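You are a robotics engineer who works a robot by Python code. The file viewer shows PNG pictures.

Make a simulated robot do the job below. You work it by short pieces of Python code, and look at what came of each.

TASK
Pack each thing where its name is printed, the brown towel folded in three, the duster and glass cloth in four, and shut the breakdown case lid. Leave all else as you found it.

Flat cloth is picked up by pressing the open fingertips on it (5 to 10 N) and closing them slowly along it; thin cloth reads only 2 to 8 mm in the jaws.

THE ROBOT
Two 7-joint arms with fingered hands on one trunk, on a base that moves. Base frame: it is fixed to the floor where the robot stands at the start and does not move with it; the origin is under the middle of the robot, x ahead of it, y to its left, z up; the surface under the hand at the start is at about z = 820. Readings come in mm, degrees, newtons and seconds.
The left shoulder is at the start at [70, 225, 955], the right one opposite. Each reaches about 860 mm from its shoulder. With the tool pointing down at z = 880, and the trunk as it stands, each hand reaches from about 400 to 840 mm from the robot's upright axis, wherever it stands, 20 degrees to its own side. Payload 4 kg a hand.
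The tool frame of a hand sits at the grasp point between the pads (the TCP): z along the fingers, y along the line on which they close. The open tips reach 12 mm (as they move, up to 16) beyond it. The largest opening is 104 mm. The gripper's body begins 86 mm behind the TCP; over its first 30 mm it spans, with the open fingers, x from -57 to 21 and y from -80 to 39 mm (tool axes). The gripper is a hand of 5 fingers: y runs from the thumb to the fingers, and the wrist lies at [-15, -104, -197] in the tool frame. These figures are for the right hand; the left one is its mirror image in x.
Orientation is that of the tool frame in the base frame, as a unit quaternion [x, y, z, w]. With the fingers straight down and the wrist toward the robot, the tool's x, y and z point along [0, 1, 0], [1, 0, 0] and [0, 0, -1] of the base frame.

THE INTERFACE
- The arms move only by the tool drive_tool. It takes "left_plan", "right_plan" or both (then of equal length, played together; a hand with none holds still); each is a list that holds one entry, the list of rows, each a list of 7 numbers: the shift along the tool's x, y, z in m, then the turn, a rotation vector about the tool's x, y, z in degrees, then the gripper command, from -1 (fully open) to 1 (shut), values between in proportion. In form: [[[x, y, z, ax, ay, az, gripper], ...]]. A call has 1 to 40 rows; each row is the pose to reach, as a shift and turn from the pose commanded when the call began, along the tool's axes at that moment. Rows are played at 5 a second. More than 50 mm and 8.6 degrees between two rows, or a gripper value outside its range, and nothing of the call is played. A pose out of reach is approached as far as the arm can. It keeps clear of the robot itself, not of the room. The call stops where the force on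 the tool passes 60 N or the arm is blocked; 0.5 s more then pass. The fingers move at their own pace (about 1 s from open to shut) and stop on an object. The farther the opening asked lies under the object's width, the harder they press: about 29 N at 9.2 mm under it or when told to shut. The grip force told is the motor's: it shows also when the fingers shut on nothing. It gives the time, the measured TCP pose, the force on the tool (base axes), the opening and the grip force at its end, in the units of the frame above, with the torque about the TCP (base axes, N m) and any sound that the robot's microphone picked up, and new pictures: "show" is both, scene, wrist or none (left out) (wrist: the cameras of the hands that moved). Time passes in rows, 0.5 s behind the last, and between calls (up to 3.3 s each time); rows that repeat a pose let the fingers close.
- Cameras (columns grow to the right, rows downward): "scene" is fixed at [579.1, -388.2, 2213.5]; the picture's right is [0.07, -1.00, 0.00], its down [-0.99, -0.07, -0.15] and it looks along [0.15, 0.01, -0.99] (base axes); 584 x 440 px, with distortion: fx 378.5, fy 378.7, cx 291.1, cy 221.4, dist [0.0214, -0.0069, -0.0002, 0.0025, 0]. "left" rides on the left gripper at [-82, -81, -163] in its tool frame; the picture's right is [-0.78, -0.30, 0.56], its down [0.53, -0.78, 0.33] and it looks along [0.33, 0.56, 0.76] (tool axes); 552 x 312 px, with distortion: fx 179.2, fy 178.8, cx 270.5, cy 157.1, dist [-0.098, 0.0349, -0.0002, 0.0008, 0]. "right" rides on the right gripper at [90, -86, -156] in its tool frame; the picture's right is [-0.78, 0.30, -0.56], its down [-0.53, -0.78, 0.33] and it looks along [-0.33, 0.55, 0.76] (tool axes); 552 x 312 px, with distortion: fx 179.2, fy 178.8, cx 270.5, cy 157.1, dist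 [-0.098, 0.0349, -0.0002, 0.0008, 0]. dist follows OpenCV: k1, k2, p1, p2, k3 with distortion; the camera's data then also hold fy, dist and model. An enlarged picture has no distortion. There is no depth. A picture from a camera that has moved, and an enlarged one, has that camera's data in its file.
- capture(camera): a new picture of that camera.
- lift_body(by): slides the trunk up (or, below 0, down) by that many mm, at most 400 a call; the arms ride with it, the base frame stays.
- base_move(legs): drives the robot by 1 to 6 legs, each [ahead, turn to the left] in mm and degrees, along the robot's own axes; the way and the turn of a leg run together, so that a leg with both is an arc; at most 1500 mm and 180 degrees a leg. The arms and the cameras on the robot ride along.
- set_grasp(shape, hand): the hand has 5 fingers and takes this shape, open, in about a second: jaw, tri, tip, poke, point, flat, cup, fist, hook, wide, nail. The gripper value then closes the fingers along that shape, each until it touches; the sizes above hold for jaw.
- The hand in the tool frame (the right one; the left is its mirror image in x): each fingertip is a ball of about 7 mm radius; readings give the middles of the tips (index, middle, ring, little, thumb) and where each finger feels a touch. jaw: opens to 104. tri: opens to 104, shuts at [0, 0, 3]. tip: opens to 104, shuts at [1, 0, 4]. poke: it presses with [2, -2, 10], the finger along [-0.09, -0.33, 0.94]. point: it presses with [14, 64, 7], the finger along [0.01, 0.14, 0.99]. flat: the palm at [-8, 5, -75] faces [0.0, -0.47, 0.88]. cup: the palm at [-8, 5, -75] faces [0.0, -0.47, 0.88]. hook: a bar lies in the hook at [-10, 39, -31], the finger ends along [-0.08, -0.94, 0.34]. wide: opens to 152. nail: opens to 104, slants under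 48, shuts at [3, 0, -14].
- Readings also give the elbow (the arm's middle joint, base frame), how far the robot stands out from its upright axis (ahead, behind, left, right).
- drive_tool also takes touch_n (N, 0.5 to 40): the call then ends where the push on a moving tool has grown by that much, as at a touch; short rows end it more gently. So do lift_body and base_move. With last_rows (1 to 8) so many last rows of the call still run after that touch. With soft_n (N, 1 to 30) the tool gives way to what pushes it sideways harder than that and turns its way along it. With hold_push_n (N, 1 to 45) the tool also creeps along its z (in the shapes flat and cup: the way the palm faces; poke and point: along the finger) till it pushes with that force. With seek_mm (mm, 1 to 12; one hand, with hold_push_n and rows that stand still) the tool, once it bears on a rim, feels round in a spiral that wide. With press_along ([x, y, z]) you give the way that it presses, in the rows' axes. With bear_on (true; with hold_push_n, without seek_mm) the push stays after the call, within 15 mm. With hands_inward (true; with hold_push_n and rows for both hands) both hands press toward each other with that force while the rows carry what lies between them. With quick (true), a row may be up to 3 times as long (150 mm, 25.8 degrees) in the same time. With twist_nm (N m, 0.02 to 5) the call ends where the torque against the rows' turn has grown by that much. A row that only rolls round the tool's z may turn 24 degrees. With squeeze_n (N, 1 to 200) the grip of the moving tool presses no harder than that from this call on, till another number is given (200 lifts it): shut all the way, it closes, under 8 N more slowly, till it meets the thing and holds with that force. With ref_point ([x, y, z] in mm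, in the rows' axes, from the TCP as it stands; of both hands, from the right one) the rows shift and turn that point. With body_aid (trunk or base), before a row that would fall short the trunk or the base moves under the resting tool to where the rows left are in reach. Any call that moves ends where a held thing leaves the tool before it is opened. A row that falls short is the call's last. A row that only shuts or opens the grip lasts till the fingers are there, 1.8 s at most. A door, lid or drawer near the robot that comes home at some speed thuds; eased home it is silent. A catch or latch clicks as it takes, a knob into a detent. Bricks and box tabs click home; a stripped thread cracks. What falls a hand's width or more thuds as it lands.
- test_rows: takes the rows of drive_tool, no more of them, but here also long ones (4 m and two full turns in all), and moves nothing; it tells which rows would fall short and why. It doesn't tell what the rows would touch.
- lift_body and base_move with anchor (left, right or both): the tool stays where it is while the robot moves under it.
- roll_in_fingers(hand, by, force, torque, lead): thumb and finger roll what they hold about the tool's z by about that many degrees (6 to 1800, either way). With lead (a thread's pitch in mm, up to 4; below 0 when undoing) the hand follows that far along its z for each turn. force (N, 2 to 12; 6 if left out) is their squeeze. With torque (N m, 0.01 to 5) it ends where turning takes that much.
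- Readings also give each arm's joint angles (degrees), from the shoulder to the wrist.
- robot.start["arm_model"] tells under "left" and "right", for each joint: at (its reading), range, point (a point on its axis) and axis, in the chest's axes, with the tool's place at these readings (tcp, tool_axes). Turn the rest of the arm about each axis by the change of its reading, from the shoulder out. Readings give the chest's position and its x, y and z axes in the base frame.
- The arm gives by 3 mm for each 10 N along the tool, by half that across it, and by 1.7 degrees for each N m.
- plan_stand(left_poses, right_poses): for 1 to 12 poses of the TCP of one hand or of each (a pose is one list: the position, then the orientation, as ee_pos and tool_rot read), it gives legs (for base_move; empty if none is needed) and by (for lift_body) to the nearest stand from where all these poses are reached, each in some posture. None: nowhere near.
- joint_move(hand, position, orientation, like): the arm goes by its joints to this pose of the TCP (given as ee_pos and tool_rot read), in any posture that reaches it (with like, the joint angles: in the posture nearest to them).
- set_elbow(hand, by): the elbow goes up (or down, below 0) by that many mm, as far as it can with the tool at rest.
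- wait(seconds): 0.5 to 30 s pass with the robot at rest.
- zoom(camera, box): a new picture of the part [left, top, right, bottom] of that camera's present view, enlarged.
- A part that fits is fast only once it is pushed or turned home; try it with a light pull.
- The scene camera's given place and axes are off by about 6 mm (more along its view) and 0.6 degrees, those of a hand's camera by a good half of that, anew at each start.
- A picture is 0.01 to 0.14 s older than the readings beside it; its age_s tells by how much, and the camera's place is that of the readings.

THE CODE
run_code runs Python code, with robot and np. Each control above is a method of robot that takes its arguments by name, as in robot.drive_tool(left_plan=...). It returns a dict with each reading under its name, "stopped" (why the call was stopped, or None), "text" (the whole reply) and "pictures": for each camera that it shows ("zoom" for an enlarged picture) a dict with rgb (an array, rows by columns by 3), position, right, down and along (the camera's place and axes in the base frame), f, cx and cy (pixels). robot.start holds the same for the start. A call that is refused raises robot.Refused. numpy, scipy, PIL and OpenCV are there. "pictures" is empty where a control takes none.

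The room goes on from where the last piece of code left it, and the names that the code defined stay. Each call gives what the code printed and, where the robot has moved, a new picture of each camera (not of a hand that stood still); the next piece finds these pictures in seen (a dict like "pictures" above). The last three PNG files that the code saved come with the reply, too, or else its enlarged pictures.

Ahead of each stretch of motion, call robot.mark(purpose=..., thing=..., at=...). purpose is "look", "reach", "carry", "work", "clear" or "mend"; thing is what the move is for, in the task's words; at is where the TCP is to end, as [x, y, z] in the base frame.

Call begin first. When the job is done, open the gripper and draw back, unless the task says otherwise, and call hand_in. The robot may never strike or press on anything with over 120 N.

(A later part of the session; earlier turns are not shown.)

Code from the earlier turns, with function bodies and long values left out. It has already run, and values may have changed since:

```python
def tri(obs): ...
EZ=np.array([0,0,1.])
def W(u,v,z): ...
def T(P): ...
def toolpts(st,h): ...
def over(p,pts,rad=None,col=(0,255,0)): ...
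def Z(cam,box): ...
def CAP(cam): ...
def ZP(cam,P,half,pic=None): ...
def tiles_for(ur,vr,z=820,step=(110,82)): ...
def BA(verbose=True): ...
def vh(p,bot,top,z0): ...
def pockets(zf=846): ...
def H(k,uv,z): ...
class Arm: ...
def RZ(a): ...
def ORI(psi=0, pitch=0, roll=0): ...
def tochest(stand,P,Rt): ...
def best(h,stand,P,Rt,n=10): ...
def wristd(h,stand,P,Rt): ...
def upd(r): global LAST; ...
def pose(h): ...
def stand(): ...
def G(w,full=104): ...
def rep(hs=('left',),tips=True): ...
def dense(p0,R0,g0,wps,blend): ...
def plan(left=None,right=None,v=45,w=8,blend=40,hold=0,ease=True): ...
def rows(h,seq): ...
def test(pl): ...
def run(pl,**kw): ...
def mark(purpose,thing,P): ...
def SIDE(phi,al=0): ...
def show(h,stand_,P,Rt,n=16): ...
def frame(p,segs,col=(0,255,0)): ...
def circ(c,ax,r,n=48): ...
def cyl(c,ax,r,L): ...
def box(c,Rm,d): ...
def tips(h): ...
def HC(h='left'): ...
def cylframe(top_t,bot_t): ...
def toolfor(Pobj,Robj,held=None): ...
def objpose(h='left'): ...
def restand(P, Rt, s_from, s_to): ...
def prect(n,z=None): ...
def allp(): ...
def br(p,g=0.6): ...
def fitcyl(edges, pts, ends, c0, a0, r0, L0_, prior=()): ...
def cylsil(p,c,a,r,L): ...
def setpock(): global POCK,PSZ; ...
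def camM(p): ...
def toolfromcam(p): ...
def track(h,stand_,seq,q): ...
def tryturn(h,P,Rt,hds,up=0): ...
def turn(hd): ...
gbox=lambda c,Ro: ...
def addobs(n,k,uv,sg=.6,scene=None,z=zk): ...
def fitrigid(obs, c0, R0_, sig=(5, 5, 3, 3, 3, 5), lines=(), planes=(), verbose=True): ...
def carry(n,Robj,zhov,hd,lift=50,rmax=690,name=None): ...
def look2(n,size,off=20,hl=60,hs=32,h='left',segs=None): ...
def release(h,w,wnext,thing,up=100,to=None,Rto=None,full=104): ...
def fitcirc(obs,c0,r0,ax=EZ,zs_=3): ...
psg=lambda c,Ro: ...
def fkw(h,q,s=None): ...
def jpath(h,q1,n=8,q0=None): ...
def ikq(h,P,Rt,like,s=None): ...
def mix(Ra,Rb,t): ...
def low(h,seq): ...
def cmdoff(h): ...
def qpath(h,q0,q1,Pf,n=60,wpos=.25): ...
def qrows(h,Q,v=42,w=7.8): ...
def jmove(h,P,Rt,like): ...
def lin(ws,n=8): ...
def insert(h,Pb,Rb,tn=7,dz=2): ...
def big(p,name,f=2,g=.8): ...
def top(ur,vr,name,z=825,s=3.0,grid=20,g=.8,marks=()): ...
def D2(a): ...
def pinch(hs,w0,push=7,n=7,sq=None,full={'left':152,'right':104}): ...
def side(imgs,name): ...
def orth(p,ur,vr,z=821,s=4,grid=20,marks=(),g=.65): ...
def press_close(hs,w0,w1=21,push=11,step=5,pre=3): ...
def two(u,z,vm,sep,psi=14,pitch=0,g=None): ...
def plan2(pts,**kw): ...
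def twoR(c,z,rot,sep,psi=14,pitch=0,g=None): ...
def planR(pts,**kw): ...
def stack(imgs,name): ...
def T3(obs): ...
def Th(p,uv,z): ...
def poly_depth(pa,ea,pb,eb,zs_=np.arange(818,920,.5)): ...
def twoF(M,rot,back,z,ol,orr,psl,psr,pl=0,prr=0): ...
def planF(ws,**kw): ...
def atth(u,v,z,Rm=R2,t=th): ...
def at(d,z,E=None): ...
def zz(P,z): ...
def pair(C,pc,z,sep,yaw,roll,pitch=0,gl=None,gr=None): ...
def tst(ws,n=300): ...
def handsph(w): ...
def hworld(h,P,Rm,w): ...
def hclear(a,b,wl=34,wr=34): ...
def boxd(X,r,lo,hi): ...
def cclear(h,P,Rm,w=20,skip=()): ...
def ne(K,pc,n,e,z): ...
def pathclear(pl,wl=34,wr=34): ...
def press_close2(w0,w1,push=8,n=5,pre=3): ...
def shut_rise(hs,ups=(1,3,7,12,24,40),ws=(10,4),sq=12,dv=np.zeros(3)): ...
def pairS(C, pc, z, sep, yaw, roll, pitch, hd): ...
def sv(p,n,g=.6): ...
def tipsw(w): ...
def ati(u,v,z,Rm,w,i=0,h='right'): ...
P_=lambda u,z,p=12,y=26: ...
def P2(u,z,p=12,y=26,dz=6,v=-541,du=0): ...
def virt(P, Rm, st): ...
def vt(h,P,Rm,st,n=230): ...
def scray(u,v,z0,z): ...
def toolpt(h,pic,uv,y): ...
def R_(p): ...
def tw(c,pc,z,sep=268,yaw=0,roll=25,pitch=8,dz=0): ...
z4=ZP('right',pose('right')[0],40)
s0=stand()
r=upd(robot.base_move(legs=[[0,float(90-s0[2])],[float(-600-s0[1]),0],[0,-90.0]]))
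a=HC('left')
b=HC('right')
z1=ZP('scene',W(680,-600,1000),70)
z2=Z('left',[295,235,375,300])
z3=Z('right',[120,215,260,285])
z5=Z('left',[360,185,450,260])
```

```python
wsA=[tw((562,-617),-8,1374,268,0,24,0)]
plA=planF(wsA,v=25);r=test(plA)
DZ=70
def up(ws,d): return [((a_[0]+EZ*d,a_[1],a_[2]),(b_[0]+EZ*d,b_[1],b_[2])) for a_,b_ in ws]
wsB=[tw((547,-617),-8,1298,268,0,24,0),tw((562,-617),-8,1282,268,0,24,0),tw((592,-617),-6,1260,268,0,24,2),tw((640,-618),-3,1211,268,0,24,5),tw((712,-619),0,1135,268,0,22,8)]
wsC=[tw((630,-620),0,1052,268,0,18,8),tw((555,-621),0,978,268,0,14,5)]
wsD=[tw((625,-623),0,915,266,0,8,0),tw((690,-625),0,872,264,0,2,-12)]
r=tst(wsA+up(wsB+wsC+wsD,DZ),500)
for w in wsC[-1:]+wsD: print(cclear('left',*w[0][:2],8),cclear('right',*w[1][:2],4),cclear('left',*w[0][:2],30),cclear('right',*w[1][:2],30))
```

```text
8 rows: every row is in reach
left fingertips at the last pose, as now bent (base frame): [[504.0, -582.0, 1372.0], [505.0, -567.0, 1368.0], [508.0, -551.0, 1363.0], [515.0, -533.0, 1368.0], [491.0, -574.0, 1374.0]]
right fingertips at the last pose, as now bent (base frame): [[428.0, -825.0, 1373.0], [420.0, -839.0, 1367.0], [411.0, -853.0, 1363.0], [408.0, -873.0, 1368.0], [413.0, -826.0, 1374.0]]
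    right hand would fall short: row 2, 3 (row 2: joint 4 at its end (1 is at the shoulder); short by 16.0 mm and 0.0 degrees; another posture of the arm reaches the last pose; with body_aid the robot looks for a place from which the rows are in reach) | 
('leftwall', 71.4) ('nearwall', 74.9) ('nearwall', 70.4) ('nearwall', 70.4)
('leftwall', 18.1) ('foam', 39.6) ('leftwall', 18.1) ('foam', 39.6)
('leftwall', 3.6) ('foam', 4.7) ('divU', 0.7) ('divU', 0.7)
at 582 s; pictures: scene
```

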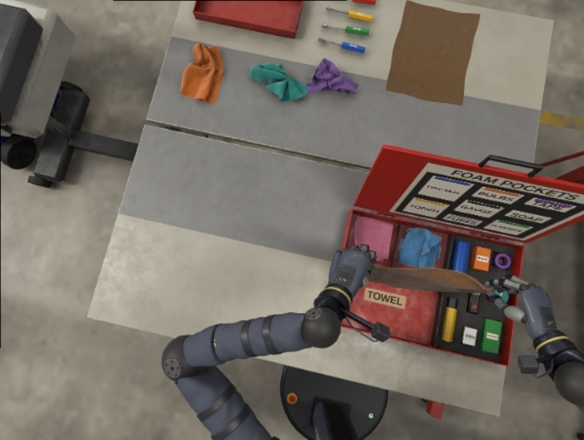

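```python
wsA=[tw((562,-617),-8,1374,268,0,24,-8)]
wsB=[tw((547,-617),-8,1298,268,0,24,-10),tw((562,-617),-8,1282,268,0,24,-9),tw((592,-617),-6,1260,268,0,24,-6),tw((640,-618),-3,1211,268,0,24,0),tw((712,-619),0,1135,268,0,22,8)]
r=tst(wsA+up(wsB+wsC+wsD,DZ),500)
plA=planF(wsA,v=22);r2=test(plA)
if 'every row' in r['text'] and 'every row' in r2['text']:
    mark('carry','brown towel',wsA[0][0][0]-EZ*DZ);r=run(plA)
    r=upd(robot.lift_body(by=-DZ))
    rep(('left','right'),False)
    a=HC('left');b=HC('right');big(a,'l.png',2,.7);big(b,'r.png',2,.7)
    z1=ZP('scene',W(600,-640,900),70);sv(z1,'s.png',.7)
```

```text
every row is in reach | 
9 rows: every row is in reach
left fingertips at the last pose, as now bent (base frame): [[504.0, -582.0, 1370.0], [504.0, -567.0, 1367.0], [506.0, -550.0, 1362.0], [514.0, -533.0, 1367.0], [491.0, -574.0, 1374.0]]
right fingertips at the last pose, as now bent (base frame): [[428.0, -825.0, 1372.0], [419.0, -839.0, 1366.0], [410.0, -853.0, 1363.0], [408.0, -873.0, 1367.0], [413.0, -826.0, 1375.0]]
t 586.4 stopped: None stand [160.9, -590.5, 1.3, 1338.1]
left uvz [ 580.8 -484.5 1304.5] psi -7.7 z [-0.18, -0.39, -0.9] F [ 0.9 -1.3  0.4] w 7.8 gf 14.2 q [92, 51, -59, 126, 90, -85, 76] elb [439.0, -112.0, 1355.0]
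right uvz [ 543.6 -750.  1304.4] psi -8.0 z [-0.07, 0.42, -0.9] F [-1.5  1.1 -0.7] w 3.7 gf 13.7 q [145, 69, -111, 138, 99, -70, 90] elb [327.0, -1113.0, 1444.0]
at 589 s; pictures: scene, right, left, l.png, r.png, s.png
```

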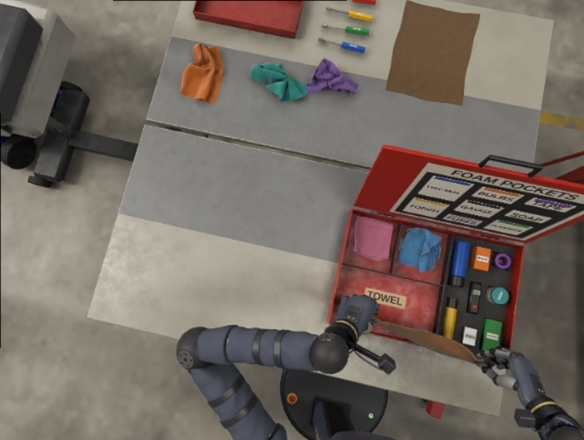

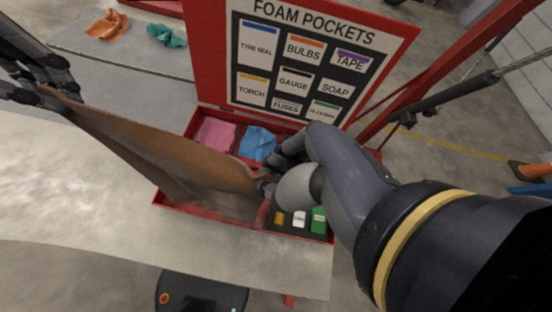

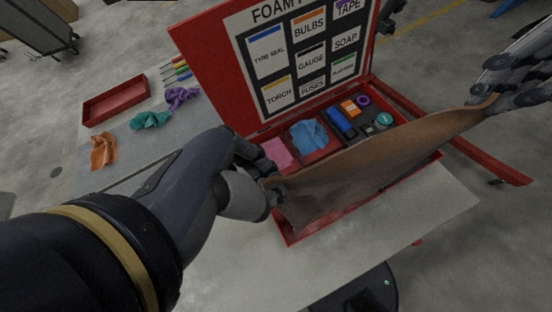

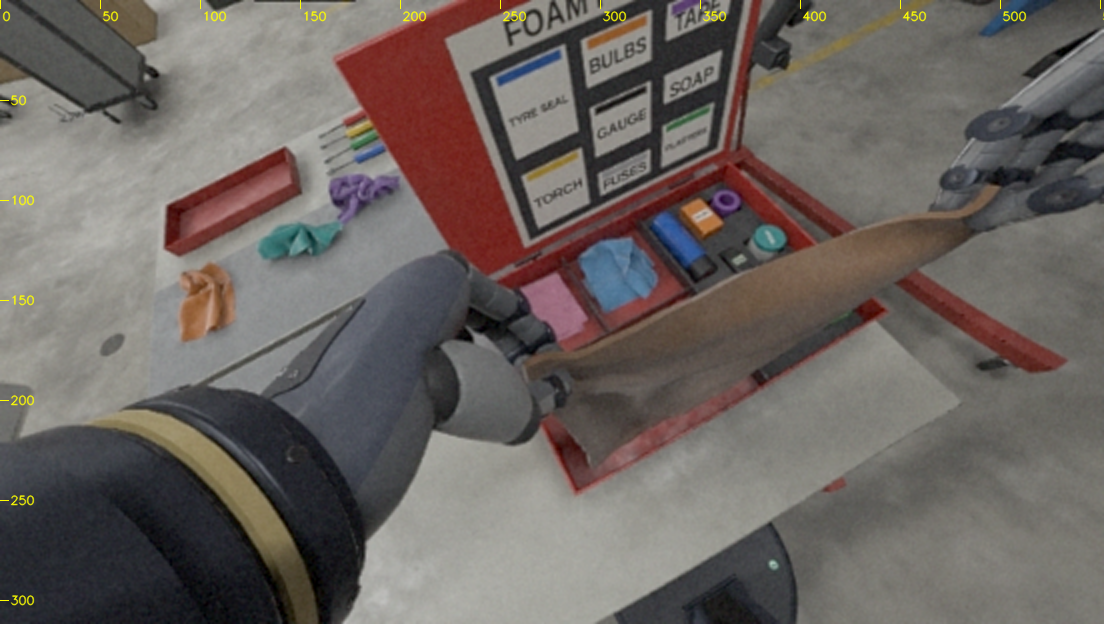

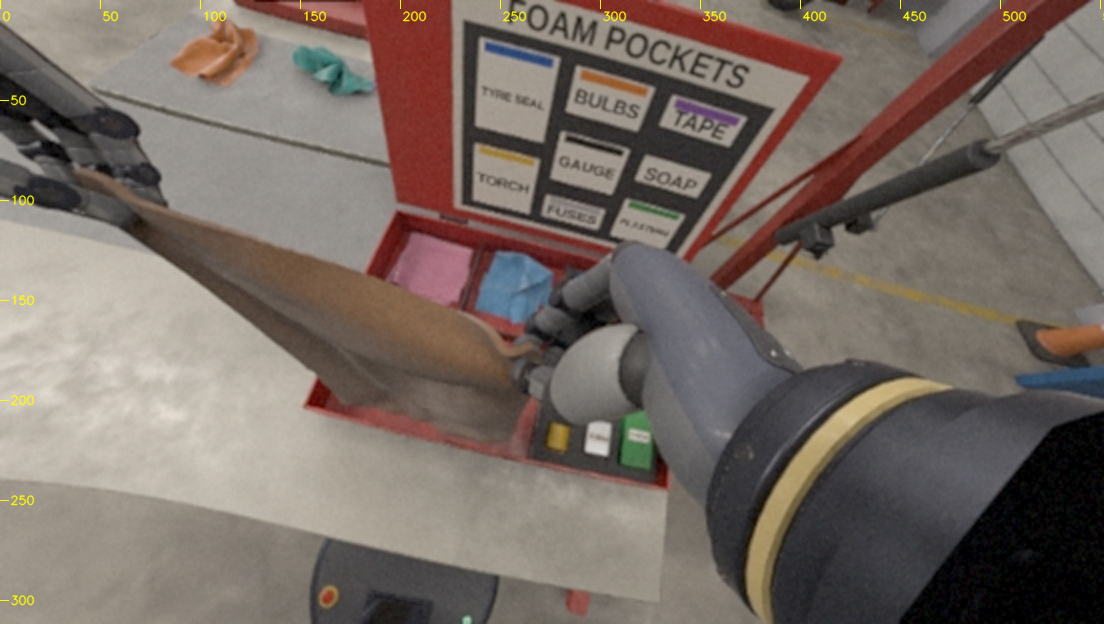

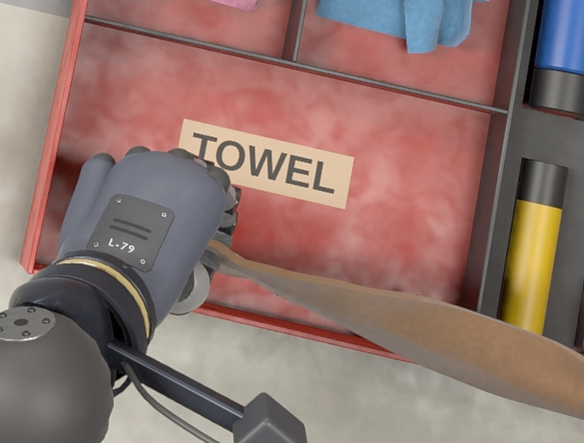

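```python
print('left bottom',T3([(a,(296,232.5)),(b,(171,202))]),Th(a,(296,232.5),850))
print([Th(b,p,850).tolist() for p in [(190,204),(215,212),(225,219),(240,221),(254,220)]])
print([Th(a,p,850).tolist() for p in [(320,217),(340,208),(360,196),(378,186)]])
```

```text
left bottom (array([ 539.2, -477.7,  848.7]), array([2.3, 2.3])) [ 541.5 -478.1  850. ]
[[545.6, -542.2, 850.0], [539.2, -632.6, 850.0], [524.3, -672.0, 850.0], [528.9, -723.0, 850.0], [542.2, -769.1, 850.0]]
[[547.1, -574.2, 850.0], [540.1, -649.1, 850.0], [540.7, -731.7, 850.0], [538.6, -806.8, 850.0]]
at 589 s; pictures: none, as the robot has not moved
```

```python
wsB=[tw((560,-617),-8,1293,268,0,24,-8),tw((572,-617),-8,1280,268,0,24,-8),tw((600,-617),-6,1258,268,0,24,-5),tw((646,-618),-3,1208,268,0,24,0),tw((708,-619),0,1137,268,0,22,8)]
pl=planF(wsB,v=[8,10,14,20,22],blend=10);r=test(pl)
if 'every row' in r['text']:
    mark('work','brown towel',wsB[-1][0][0]);r=run(pl)
    rep(('left','right'),False)
    a=HC('left');b=HC('right');big(a,'l.png',2,.7);big(b,'r.png',2,.7)
    o=top((490,780),(-860,-410),'t1.png',z=830,s=2.4,g=.7)
```

```text
16 rows: every row is in reach
left fingertips at the last pose, as now bent (base frame): [[631.0, -602.0, 1136.0], [630.0, -587.0, 1132.0], [631.0, -570.0, 1127.0], [636.0, -552.0, 1133.0], [616.0, -595.0, 1136.0]]
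right fingertips at the last pose, as now bent (base frame): [[588.0, -853.0, 1136.0], [583.0, -869.0, 1131.0], [577.0, -884.0, 1127.0], [576.0, -903.0, 1132.0], [573.0, -856.0, 1136.0]]
t 592.8 stopped: None stand [160.7, -590.3, 1.3, 1338.6]
left uvz [ 707.5 -485.2 1136.9] psi -0.0 z [0.13, -0.38, -0.92] F [ 1.5 -2.1  1.3] w 7.8 gf 13.9 q [69, 49, -73, 120, 42, -62, 80] elb [438.0, -122.0, 1263.0]
right uvz [ 706.5 -752.7 1135.5] psi -0.2 z [0.13, 0.37, -0.92] F [-1.4  0.6 -1.2] w 3.7 gf 13.9 q [110, 60, -122, 122, 45, -39, 94] elb [415.0, -1086.0, 1391.0]
    left joints allow a turn about the tool's z of [40.0, -110.0]
    right joints allow a turn about the tool's z of [150.0, -30.0]
at 594 s; pictures: scene, right, left, l.png, r.png, t1.png
```

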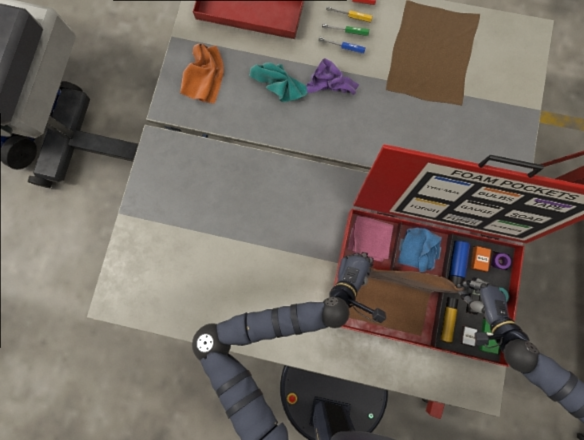

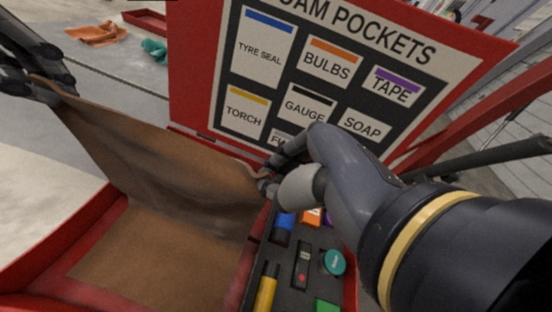

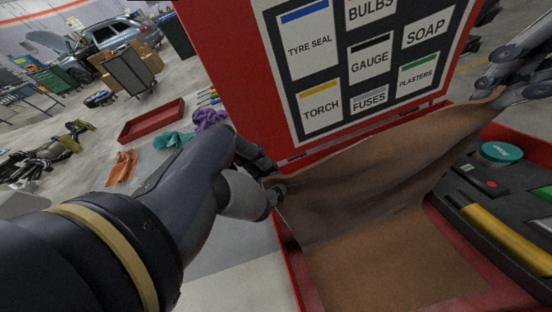

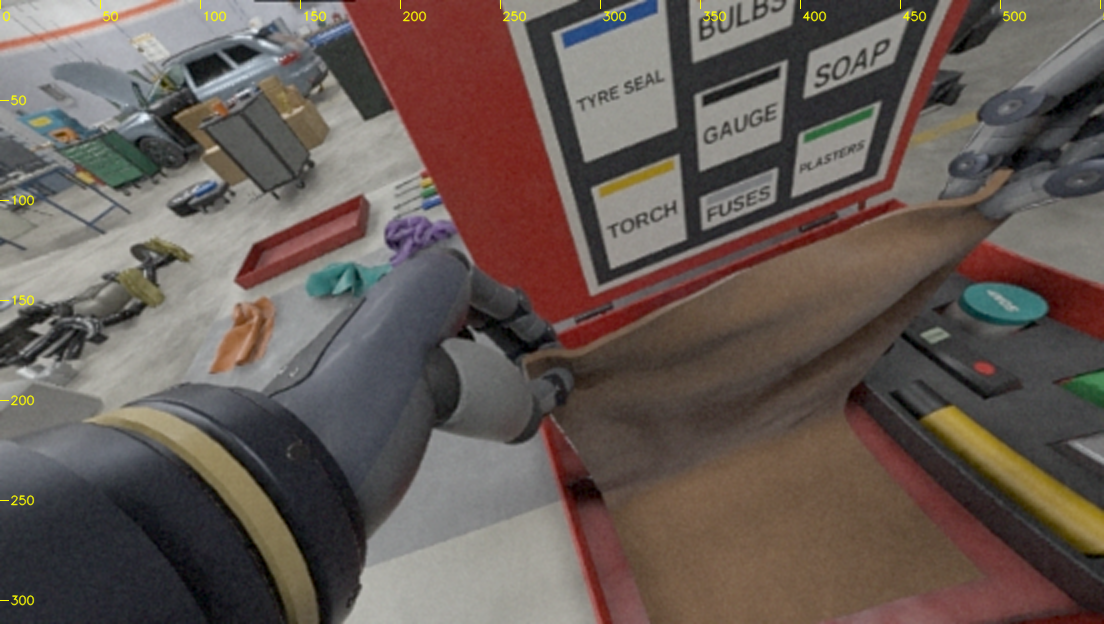

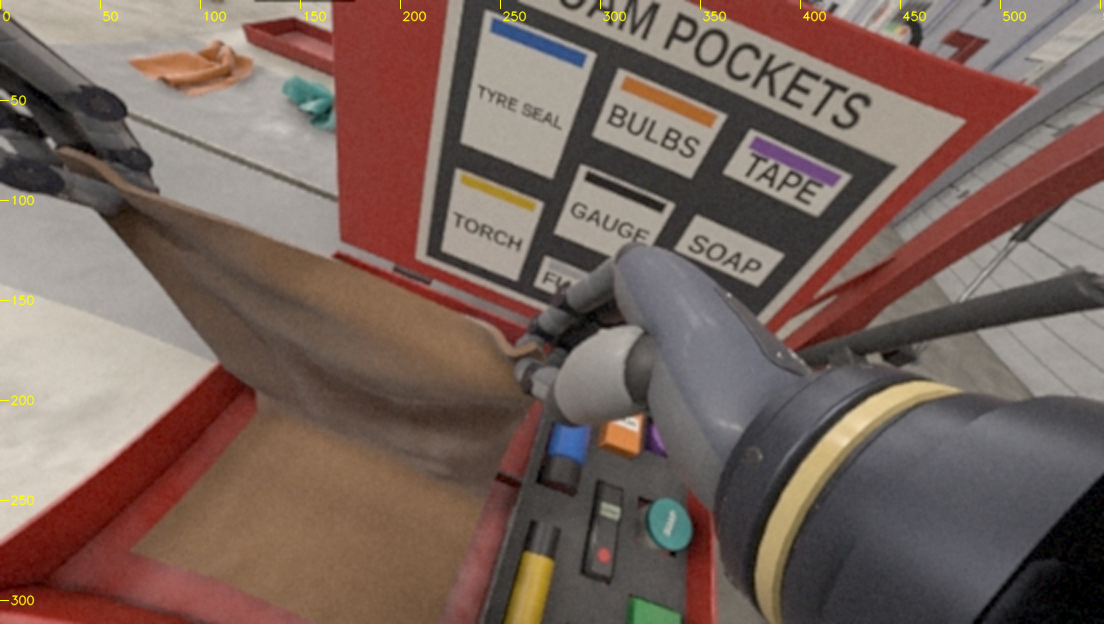

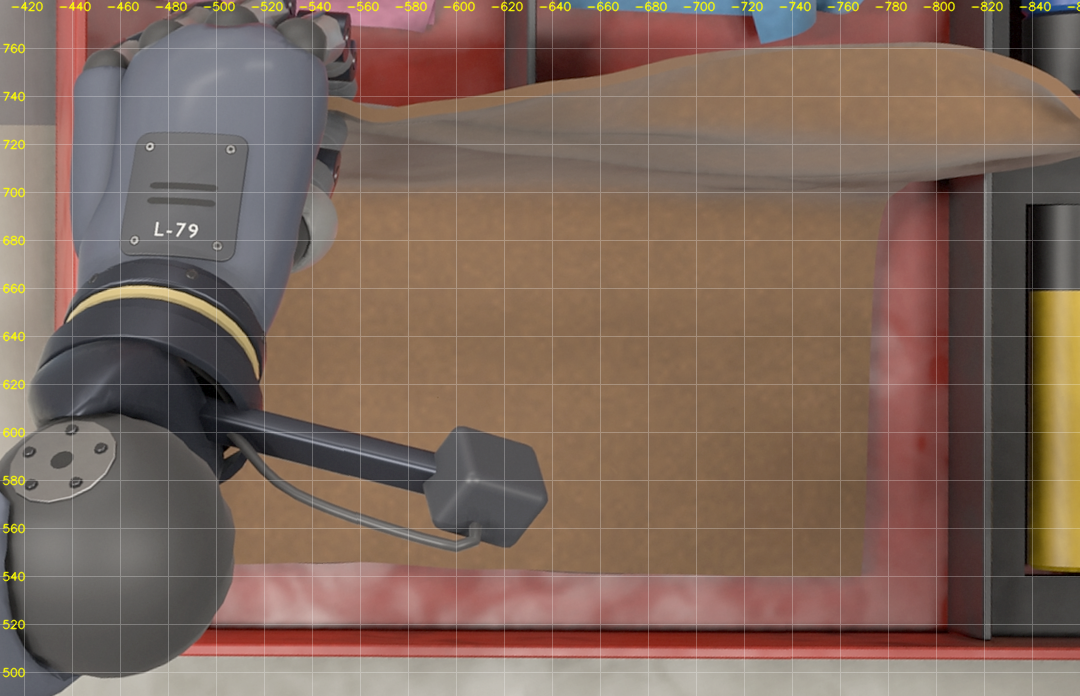

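```python
wsC=[tw((632,-620),0,1060,268,0,18,4),tw((546,-621),0,982,268,0,14,-2)]
pl=planF(wsC,v=22,blend=20);print(min(cclear(h,p[0],p[1],8)[1] for h in pl for p in pl[h]));r=test(pl)
if 'every row' in r['text']:
    mark('work','brown towel',wsC[-1][0][0]);r=run(pl)
    rep(('left','right'),False)
    a=HC('left');b=HC('right');big(a,'l.png',2,.7);big(b,'r.png',2,.7)
    o=top((490,780),(-860,-410),'t1.png',z=835,s=2.4,g=.7)
```

```text
73.8
12 rows: every row is in reach
left fingertips at the last pose, as now bent (base frame): [[471.0, -576.0, 979.0], [469.0, -560.0, 977.0], [470.0, -543.0, 975.0], [475.0, -527.0, 983.0], [457.0, -570.0, 982.0]]
right fingertips at the last pose, as now bent (base frame): [[429.0, -830.0, 980.0], [423.0, -846.0, 977.0], [417.0, -862.0, 976.0], [417.0, -881.0, 984.0], [414.0, -833.0, 982.0]]
t 597.7 stopped: None stand [160.8, -590.3, 1.3, 1338.2]
left uvz [ 545.7 -486.3  982.1] psi -0.2 z [-0.03, -0.24, -0.97] F [ 2.1 -2.2  1.9] w 7.8 gf 14.2 q [51, 50, -87, 135, 18, -74, 94] elb [395.0, -119.0, 1195.0]
right uvz [ 547.2 -756.5  982.3] psi 0.1 z [-0.04, 0.24, -0.97] F [-0.4  2.3 -0.4] w 3.7 gf 13.1 q [82, 63, -123, 137, 15, -57, 108] elb [403.0, -1097.0, 1304.0]
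    left joints allow a turn about the tool's z of [60.0, -80.0]
    right joints allow a turn about the tool's z of [90.0, -50.0]
at 598 s; pictures: scene, right, left, l.png, r.png, t1.png
```

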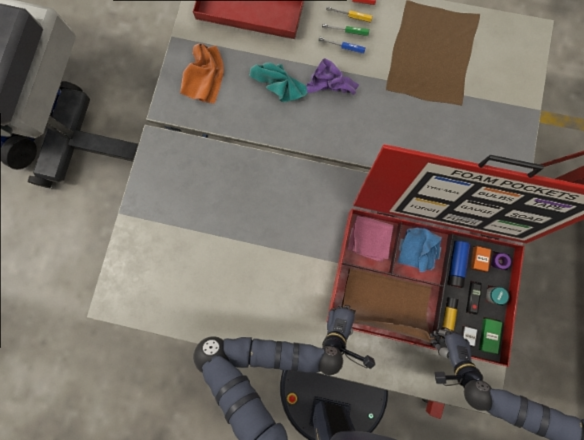

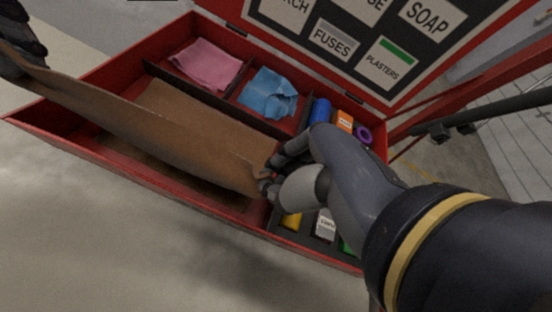

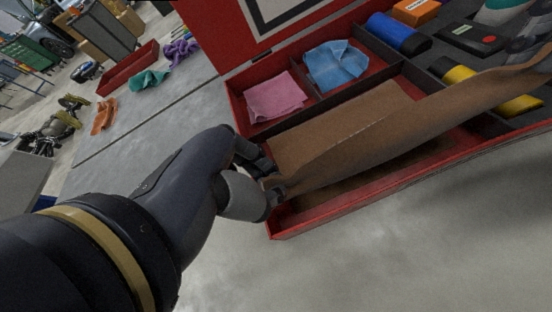

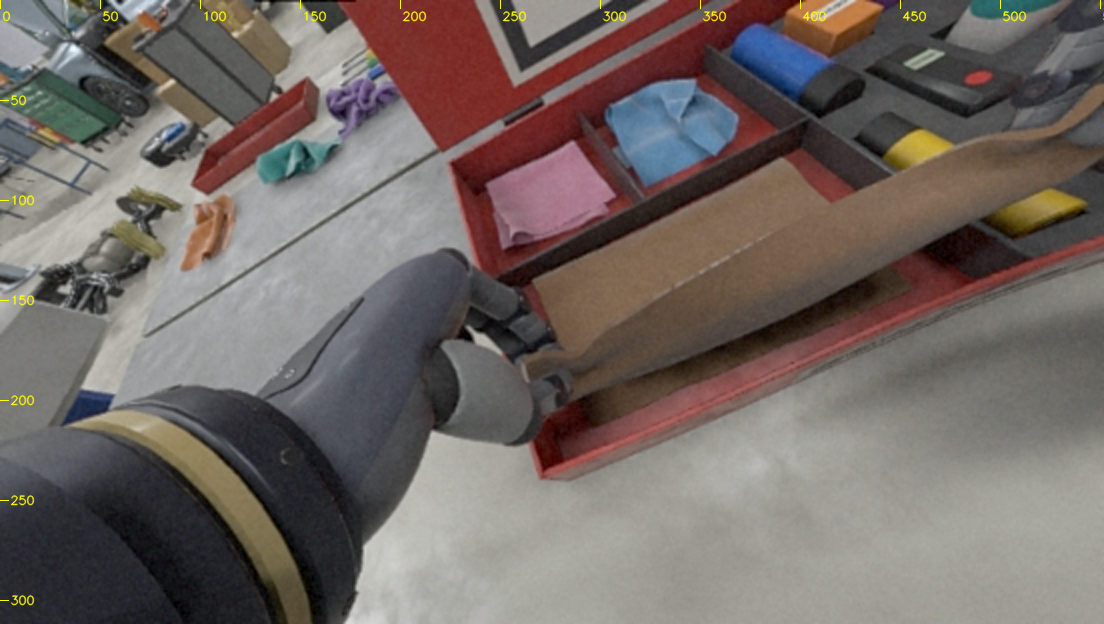

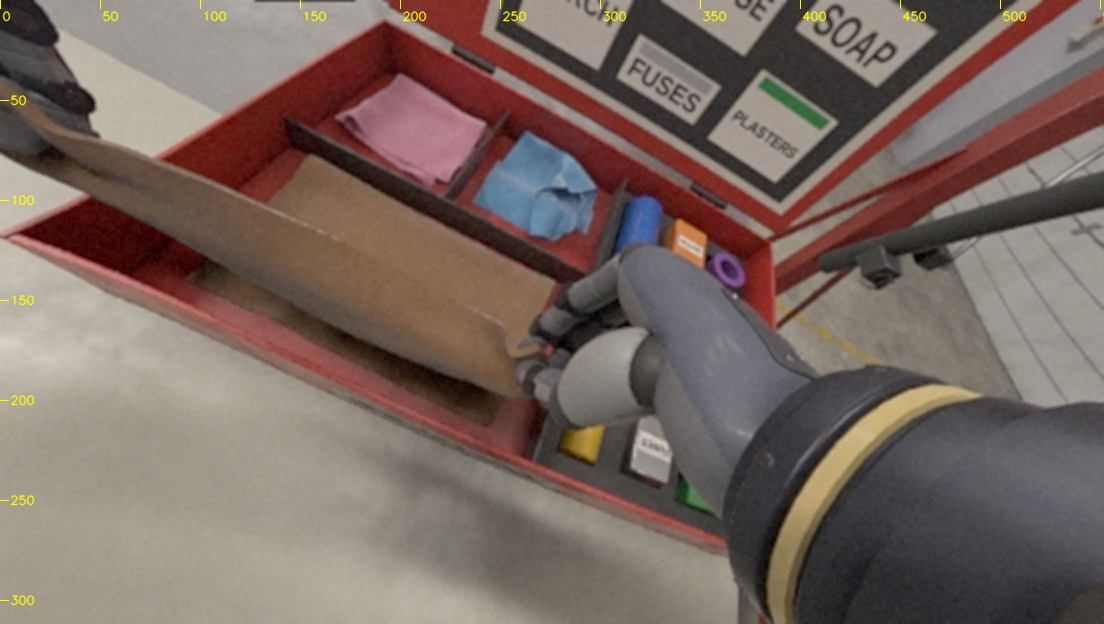

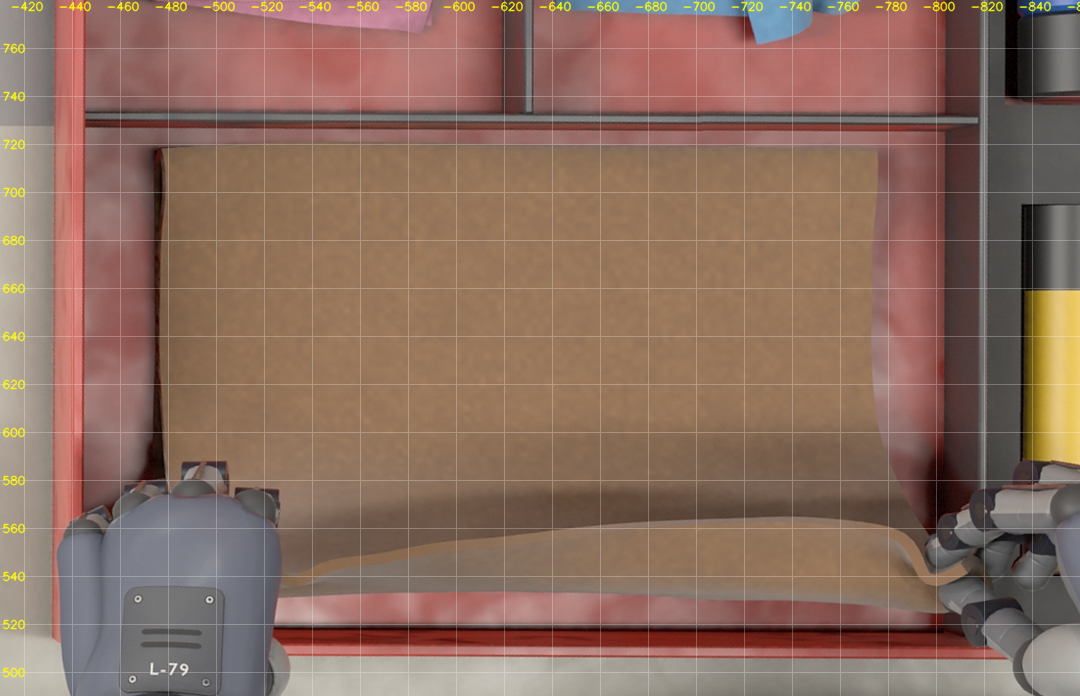

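```python
ws=[tw((572,-621),0,1075,268,0,18,-4)]
pl=planF(ws,v=18);r=test(pl)
if 'every row' in r['text']:
    mark('work','brown towel',ws[-1][0][0]);r=run(pl)
    a=HC('left');b=HC('right');big(a,'l.png',2,.7);big(b,'r.png',2,.7)
    o=top((490,780),(-860,-410),'t1.png',z=835,s=2.4,g=.7)
```

```text
7 rows: every row is in reach
left fingertips at the last pose, as now bent (base frame): [[497.0, -581.0, 1072.0], [496.0, -566.0, 1069.0], [496.0, -549.0, 1066.0], [501.0, -532.0, 1073.0], [483.0, -575.0, 1075.0]]
right fingertips at the last pose, as now bent (base frame): [[453.0, -832.0, 1073.0], [447.0, -848.0, 1069.0], [441.0, -863.0, 1067.0], [441.0, -883.0, 1073.0], [439.0, -835.0, 1075.0]]
at 600 s; pictures: scene, right, left, l.png, r.png, t1.png
```

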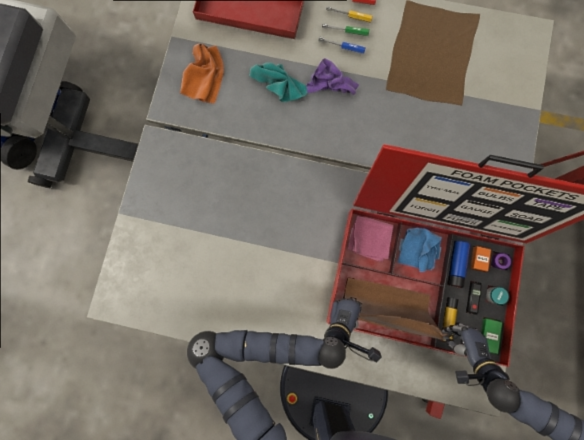

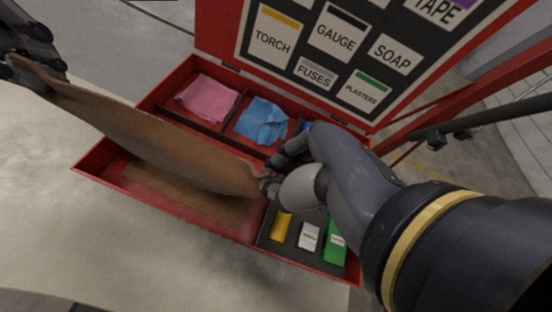

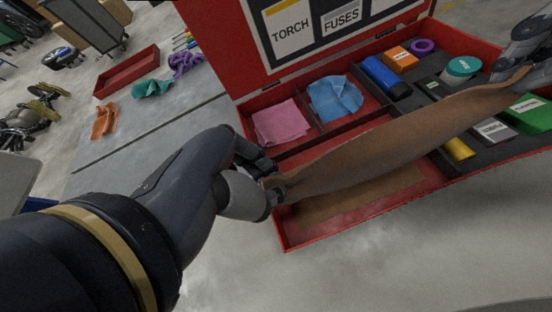

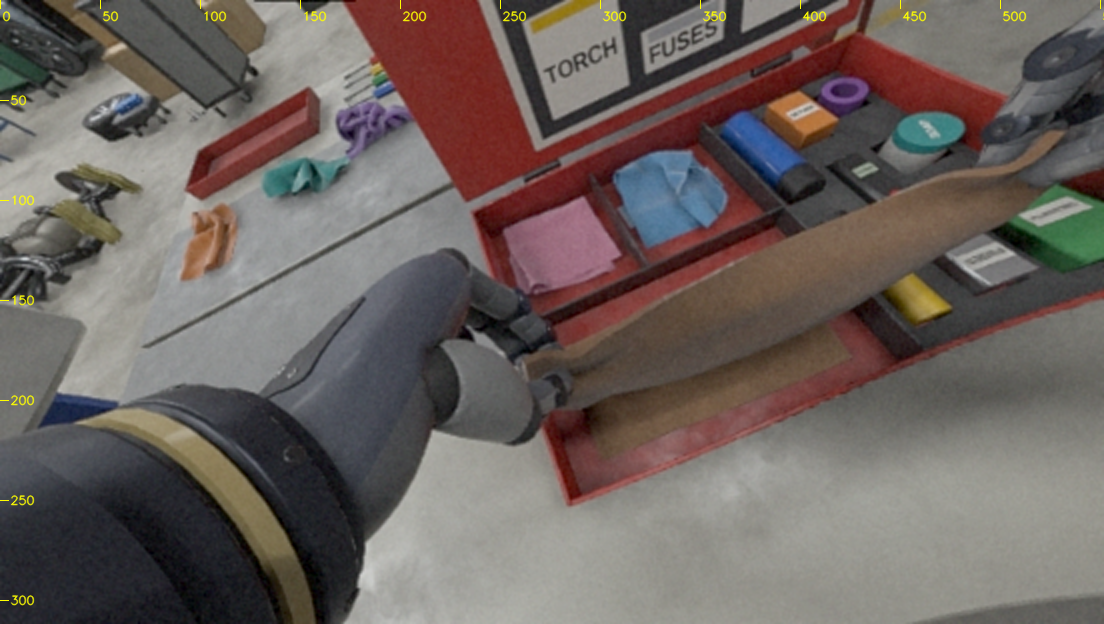

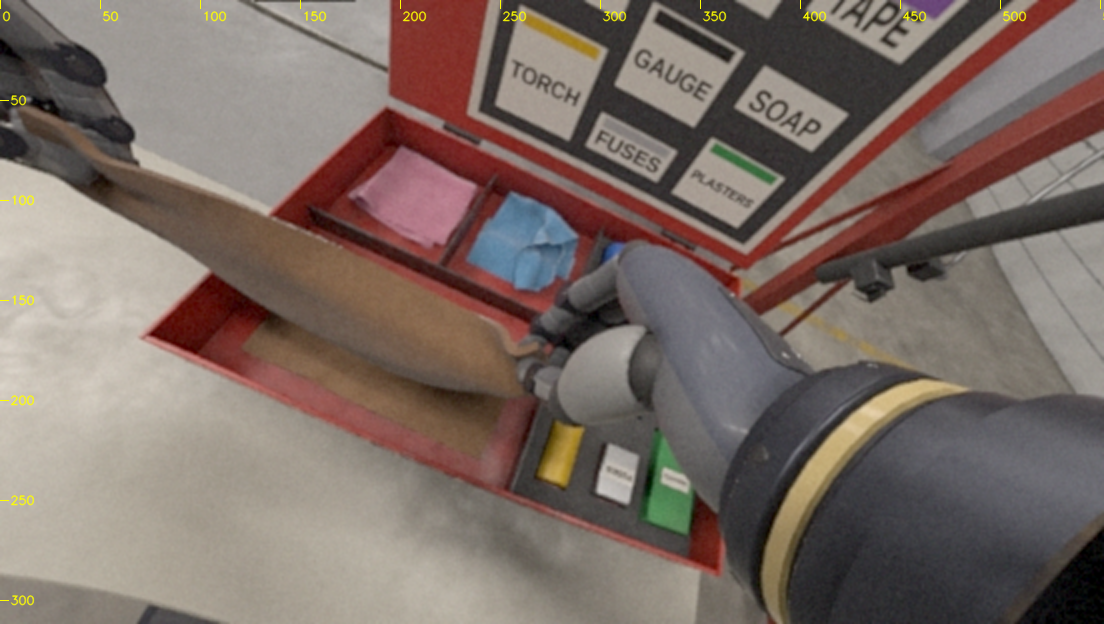

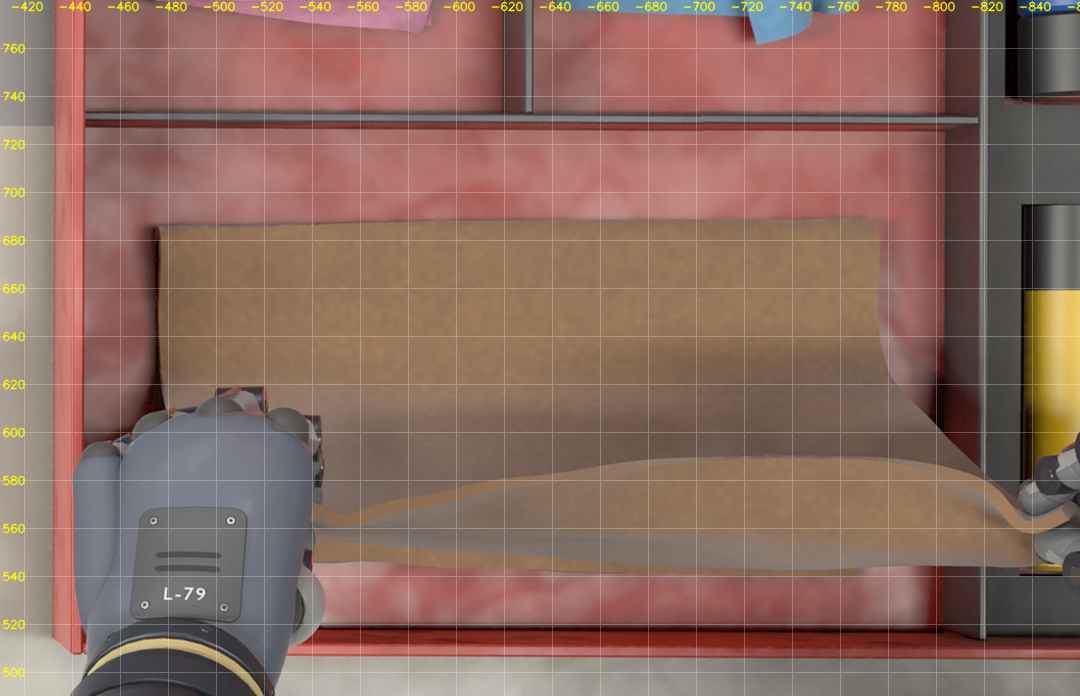

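```python
ws=[tw((549,-622),0,990,268,0,14,-2),tw((610,-623),0,938,267,0,9,-4),tw((655,-625),0,900,265,0,4,-8),tw((684,-626),0,874,264,0,1,-12)]
pl=planF(ws,v=[20,20,18,14],blend=6);print([min(cclear(h,p[0],p[1],8)[::-1] for p in pl[h]) for h in pl]);r=test(pl)
if 'every row' in r['text']:
    mark('work','brown towel',ws[-1][0][0]);r=run(pl)
    rep(('left','right'),False)
    a=HC('left');b=HC('right');big(a,'l.png',2,.7);big(b,'r.png',2,.7)
    o=top((490,780),(-860,-410),'t1.png',z=838,s=2.4,g=.7)
```

```text
[(3.9, 'leftwall'), (6.8, 'foam')]
16 rows: every row is in reach
left fingertips at the last pose, as now bent (base frame): [[605.0, -605.0, 867.0], [605.0, -590.0, 869.0], [605.0, -573.0, 872.0], [612.0, -558.0, 883.0], [591.0, -600.0, 873.0]]
right fingertips at the last pose, as now bent (base frame): [[562.0, -854.0, 867.0], [557.0, -870.0, 868.0], [551.0, -886.0, 872.0], [554.0, -902.0, 883.0], [549.0, -856.0, 873.0]]
t 604.0 stopped: None stand [160.7, -590.3, 1.3, 1338.9]
left uvz [ 683.9 -494.4  873.8] psi 0.4 z [-0.21, -0.02, -0.98] F [ 0.7 -1.2  2.1] w 7.4 gf 13.4 q [57, 29, -90, 90, 37, -65, 73] elb [474.0, -217.0, 1178.0]
right uvz [ 683.3 -757.7  873.7] psi -0.2 z [-0.2, 0.02, -0.98] F [-1.2  2.   0.1] w 3.4 gf 14.2 q [80, 37, -122, 95, 43, -46, 88] elb [506.0, -993.0, 1279.0]
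    left joints allow a turn about the tool's z of [120.0, -110.0]
    right joints allow a turn about the tool's z of [140.0, -30.0]
at 604 s; pictures: scene, right, left, l.png, r.png, t1.png
```

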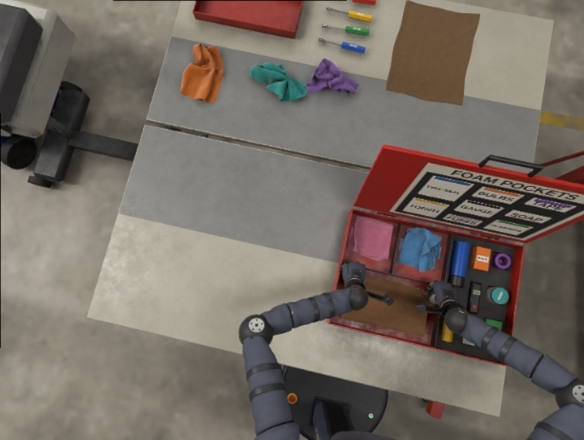

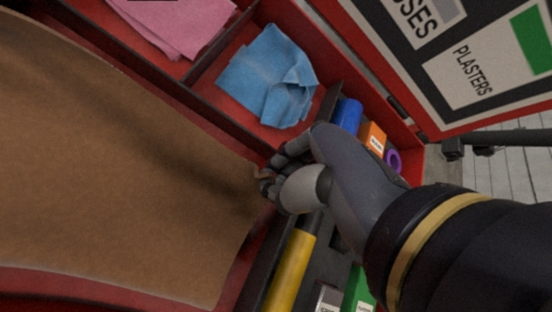

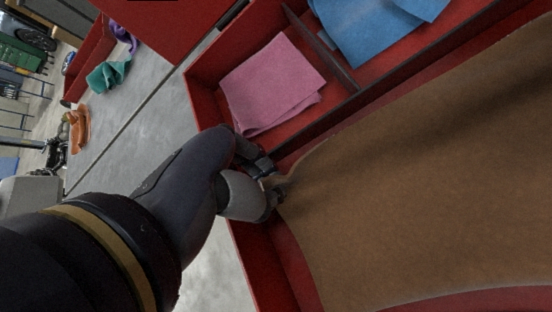

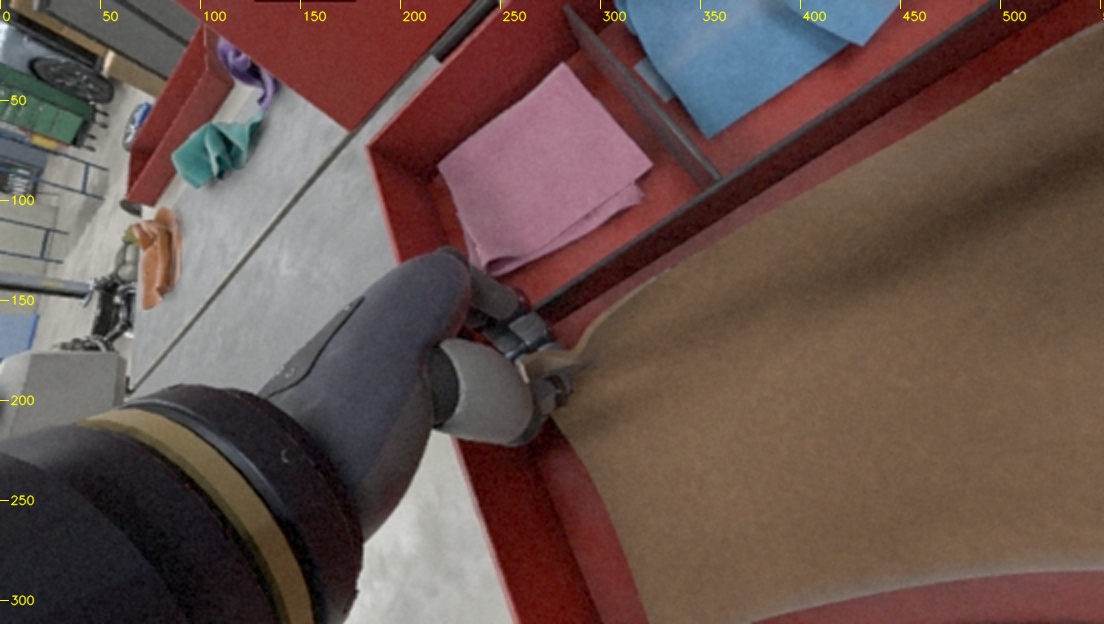

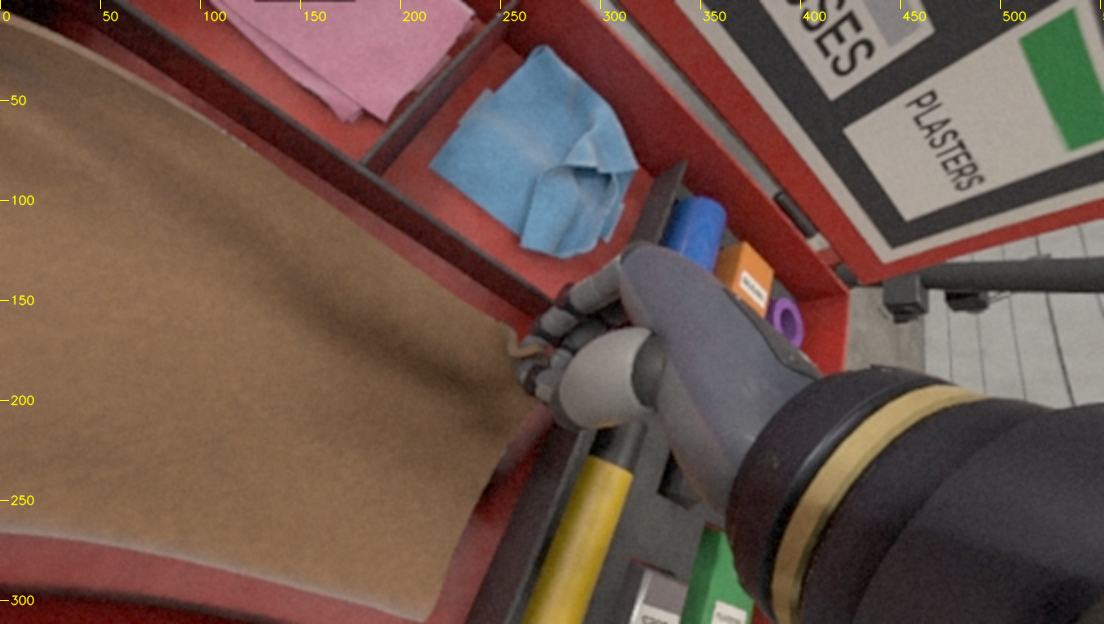

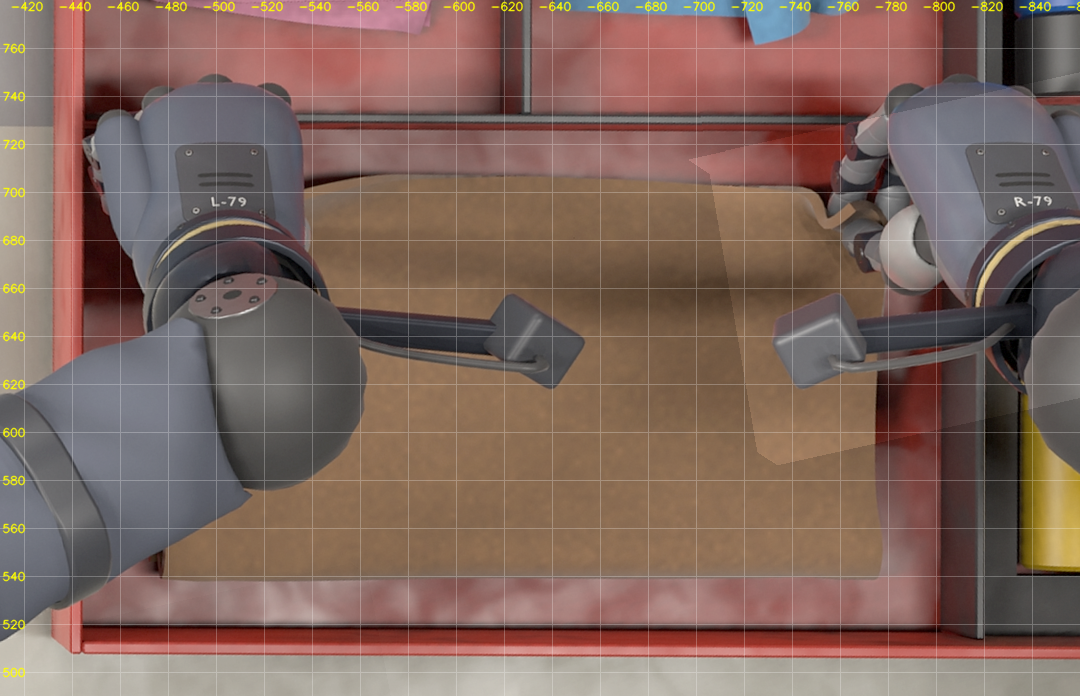

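```python
def two(c,z,sep,roll,pitch,w,yaw=0,pc=0):
    a_,b_=pair(c,pc,z,sep,yaw,roll,pitch);return (a_[0],a_[1],G(w,152)),(b_[0],b_[1],G(w,104))
ws=[two((687,-626),879,264,1,-12,20),two((694,-626),892,264,1,-10,30),two((705,-626),930,264,1,-5,34),two((690,-640),990,270,5,5,34)]
pl=planF(ws,v=[3,8,20,30],blend=4);print([min(cclear(h,p[0],p[1],24)[::-1] for p in pl[h]) for h in pl]);r=test(pl)
if 'every row' in r['text']:
    mark('clear','brown towel',ws[-1][0][0]);r=run(pl)
    rep(('left','right'),False)
    a=HC('left');b=HC('right');big(a,'l.png',2,.7);big(b,'r.png',2,.7)
    o=top((490,940),(-860,-410),'t1.png',z=838,s=2.2,g=.7)
```

```text
[(4.8, 'leftwall'), (6.1, 'foam')]
10 rows: every row is in reach
left fingertips at the last pose, as now bent (base frame): [[610.0, -618.0, 987.0], [610.0, -602.0, 988.0], [610.0, -585.0, 988.0], [613.0, -569.0, 999.0], [595.0, -612.0, 988.0]]
right fingertips at the last pose, as now bent (base frame): [[568.0, -872.0, 987.0], [562.0, -888.0, 986.0], [556.0, -903.0, 988.0], [556.0, -920.0, 998.0], [554.0, -874.0, 988.0]]
t 607.4 stopped: None stand [161.0, -590.2, 1.3, 1338.0]
left uvz [ 689.8 -505.   990.1] psi -0.2 z [0.09, -0.08, -0.99] F [ 2.1 -1.4  0.6] w 32.5 gf 0.0 q [61, 36, -86, 111, 23, -73, 83] elb [467.0, -181.0, 1205.0]
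right uvz [ 690.3 -774.4  988.7] psi 0.1 z [0.08, 0.08, -0.99] F [-0.8 -0.8 -0.9] w 32.9 gf 0.1 q [87, 52, -118, 116, 25, -54, 97] elb [457.0, -1058.0, 1316.0]
    left joints allow a turn about the tool's z of [60.0, -110.0]
    right joints allow a turn about the tool's z of [110.0, -50.0]
at 607 s; pictures: scene, right, left, l.png, r.png, t1.png
```

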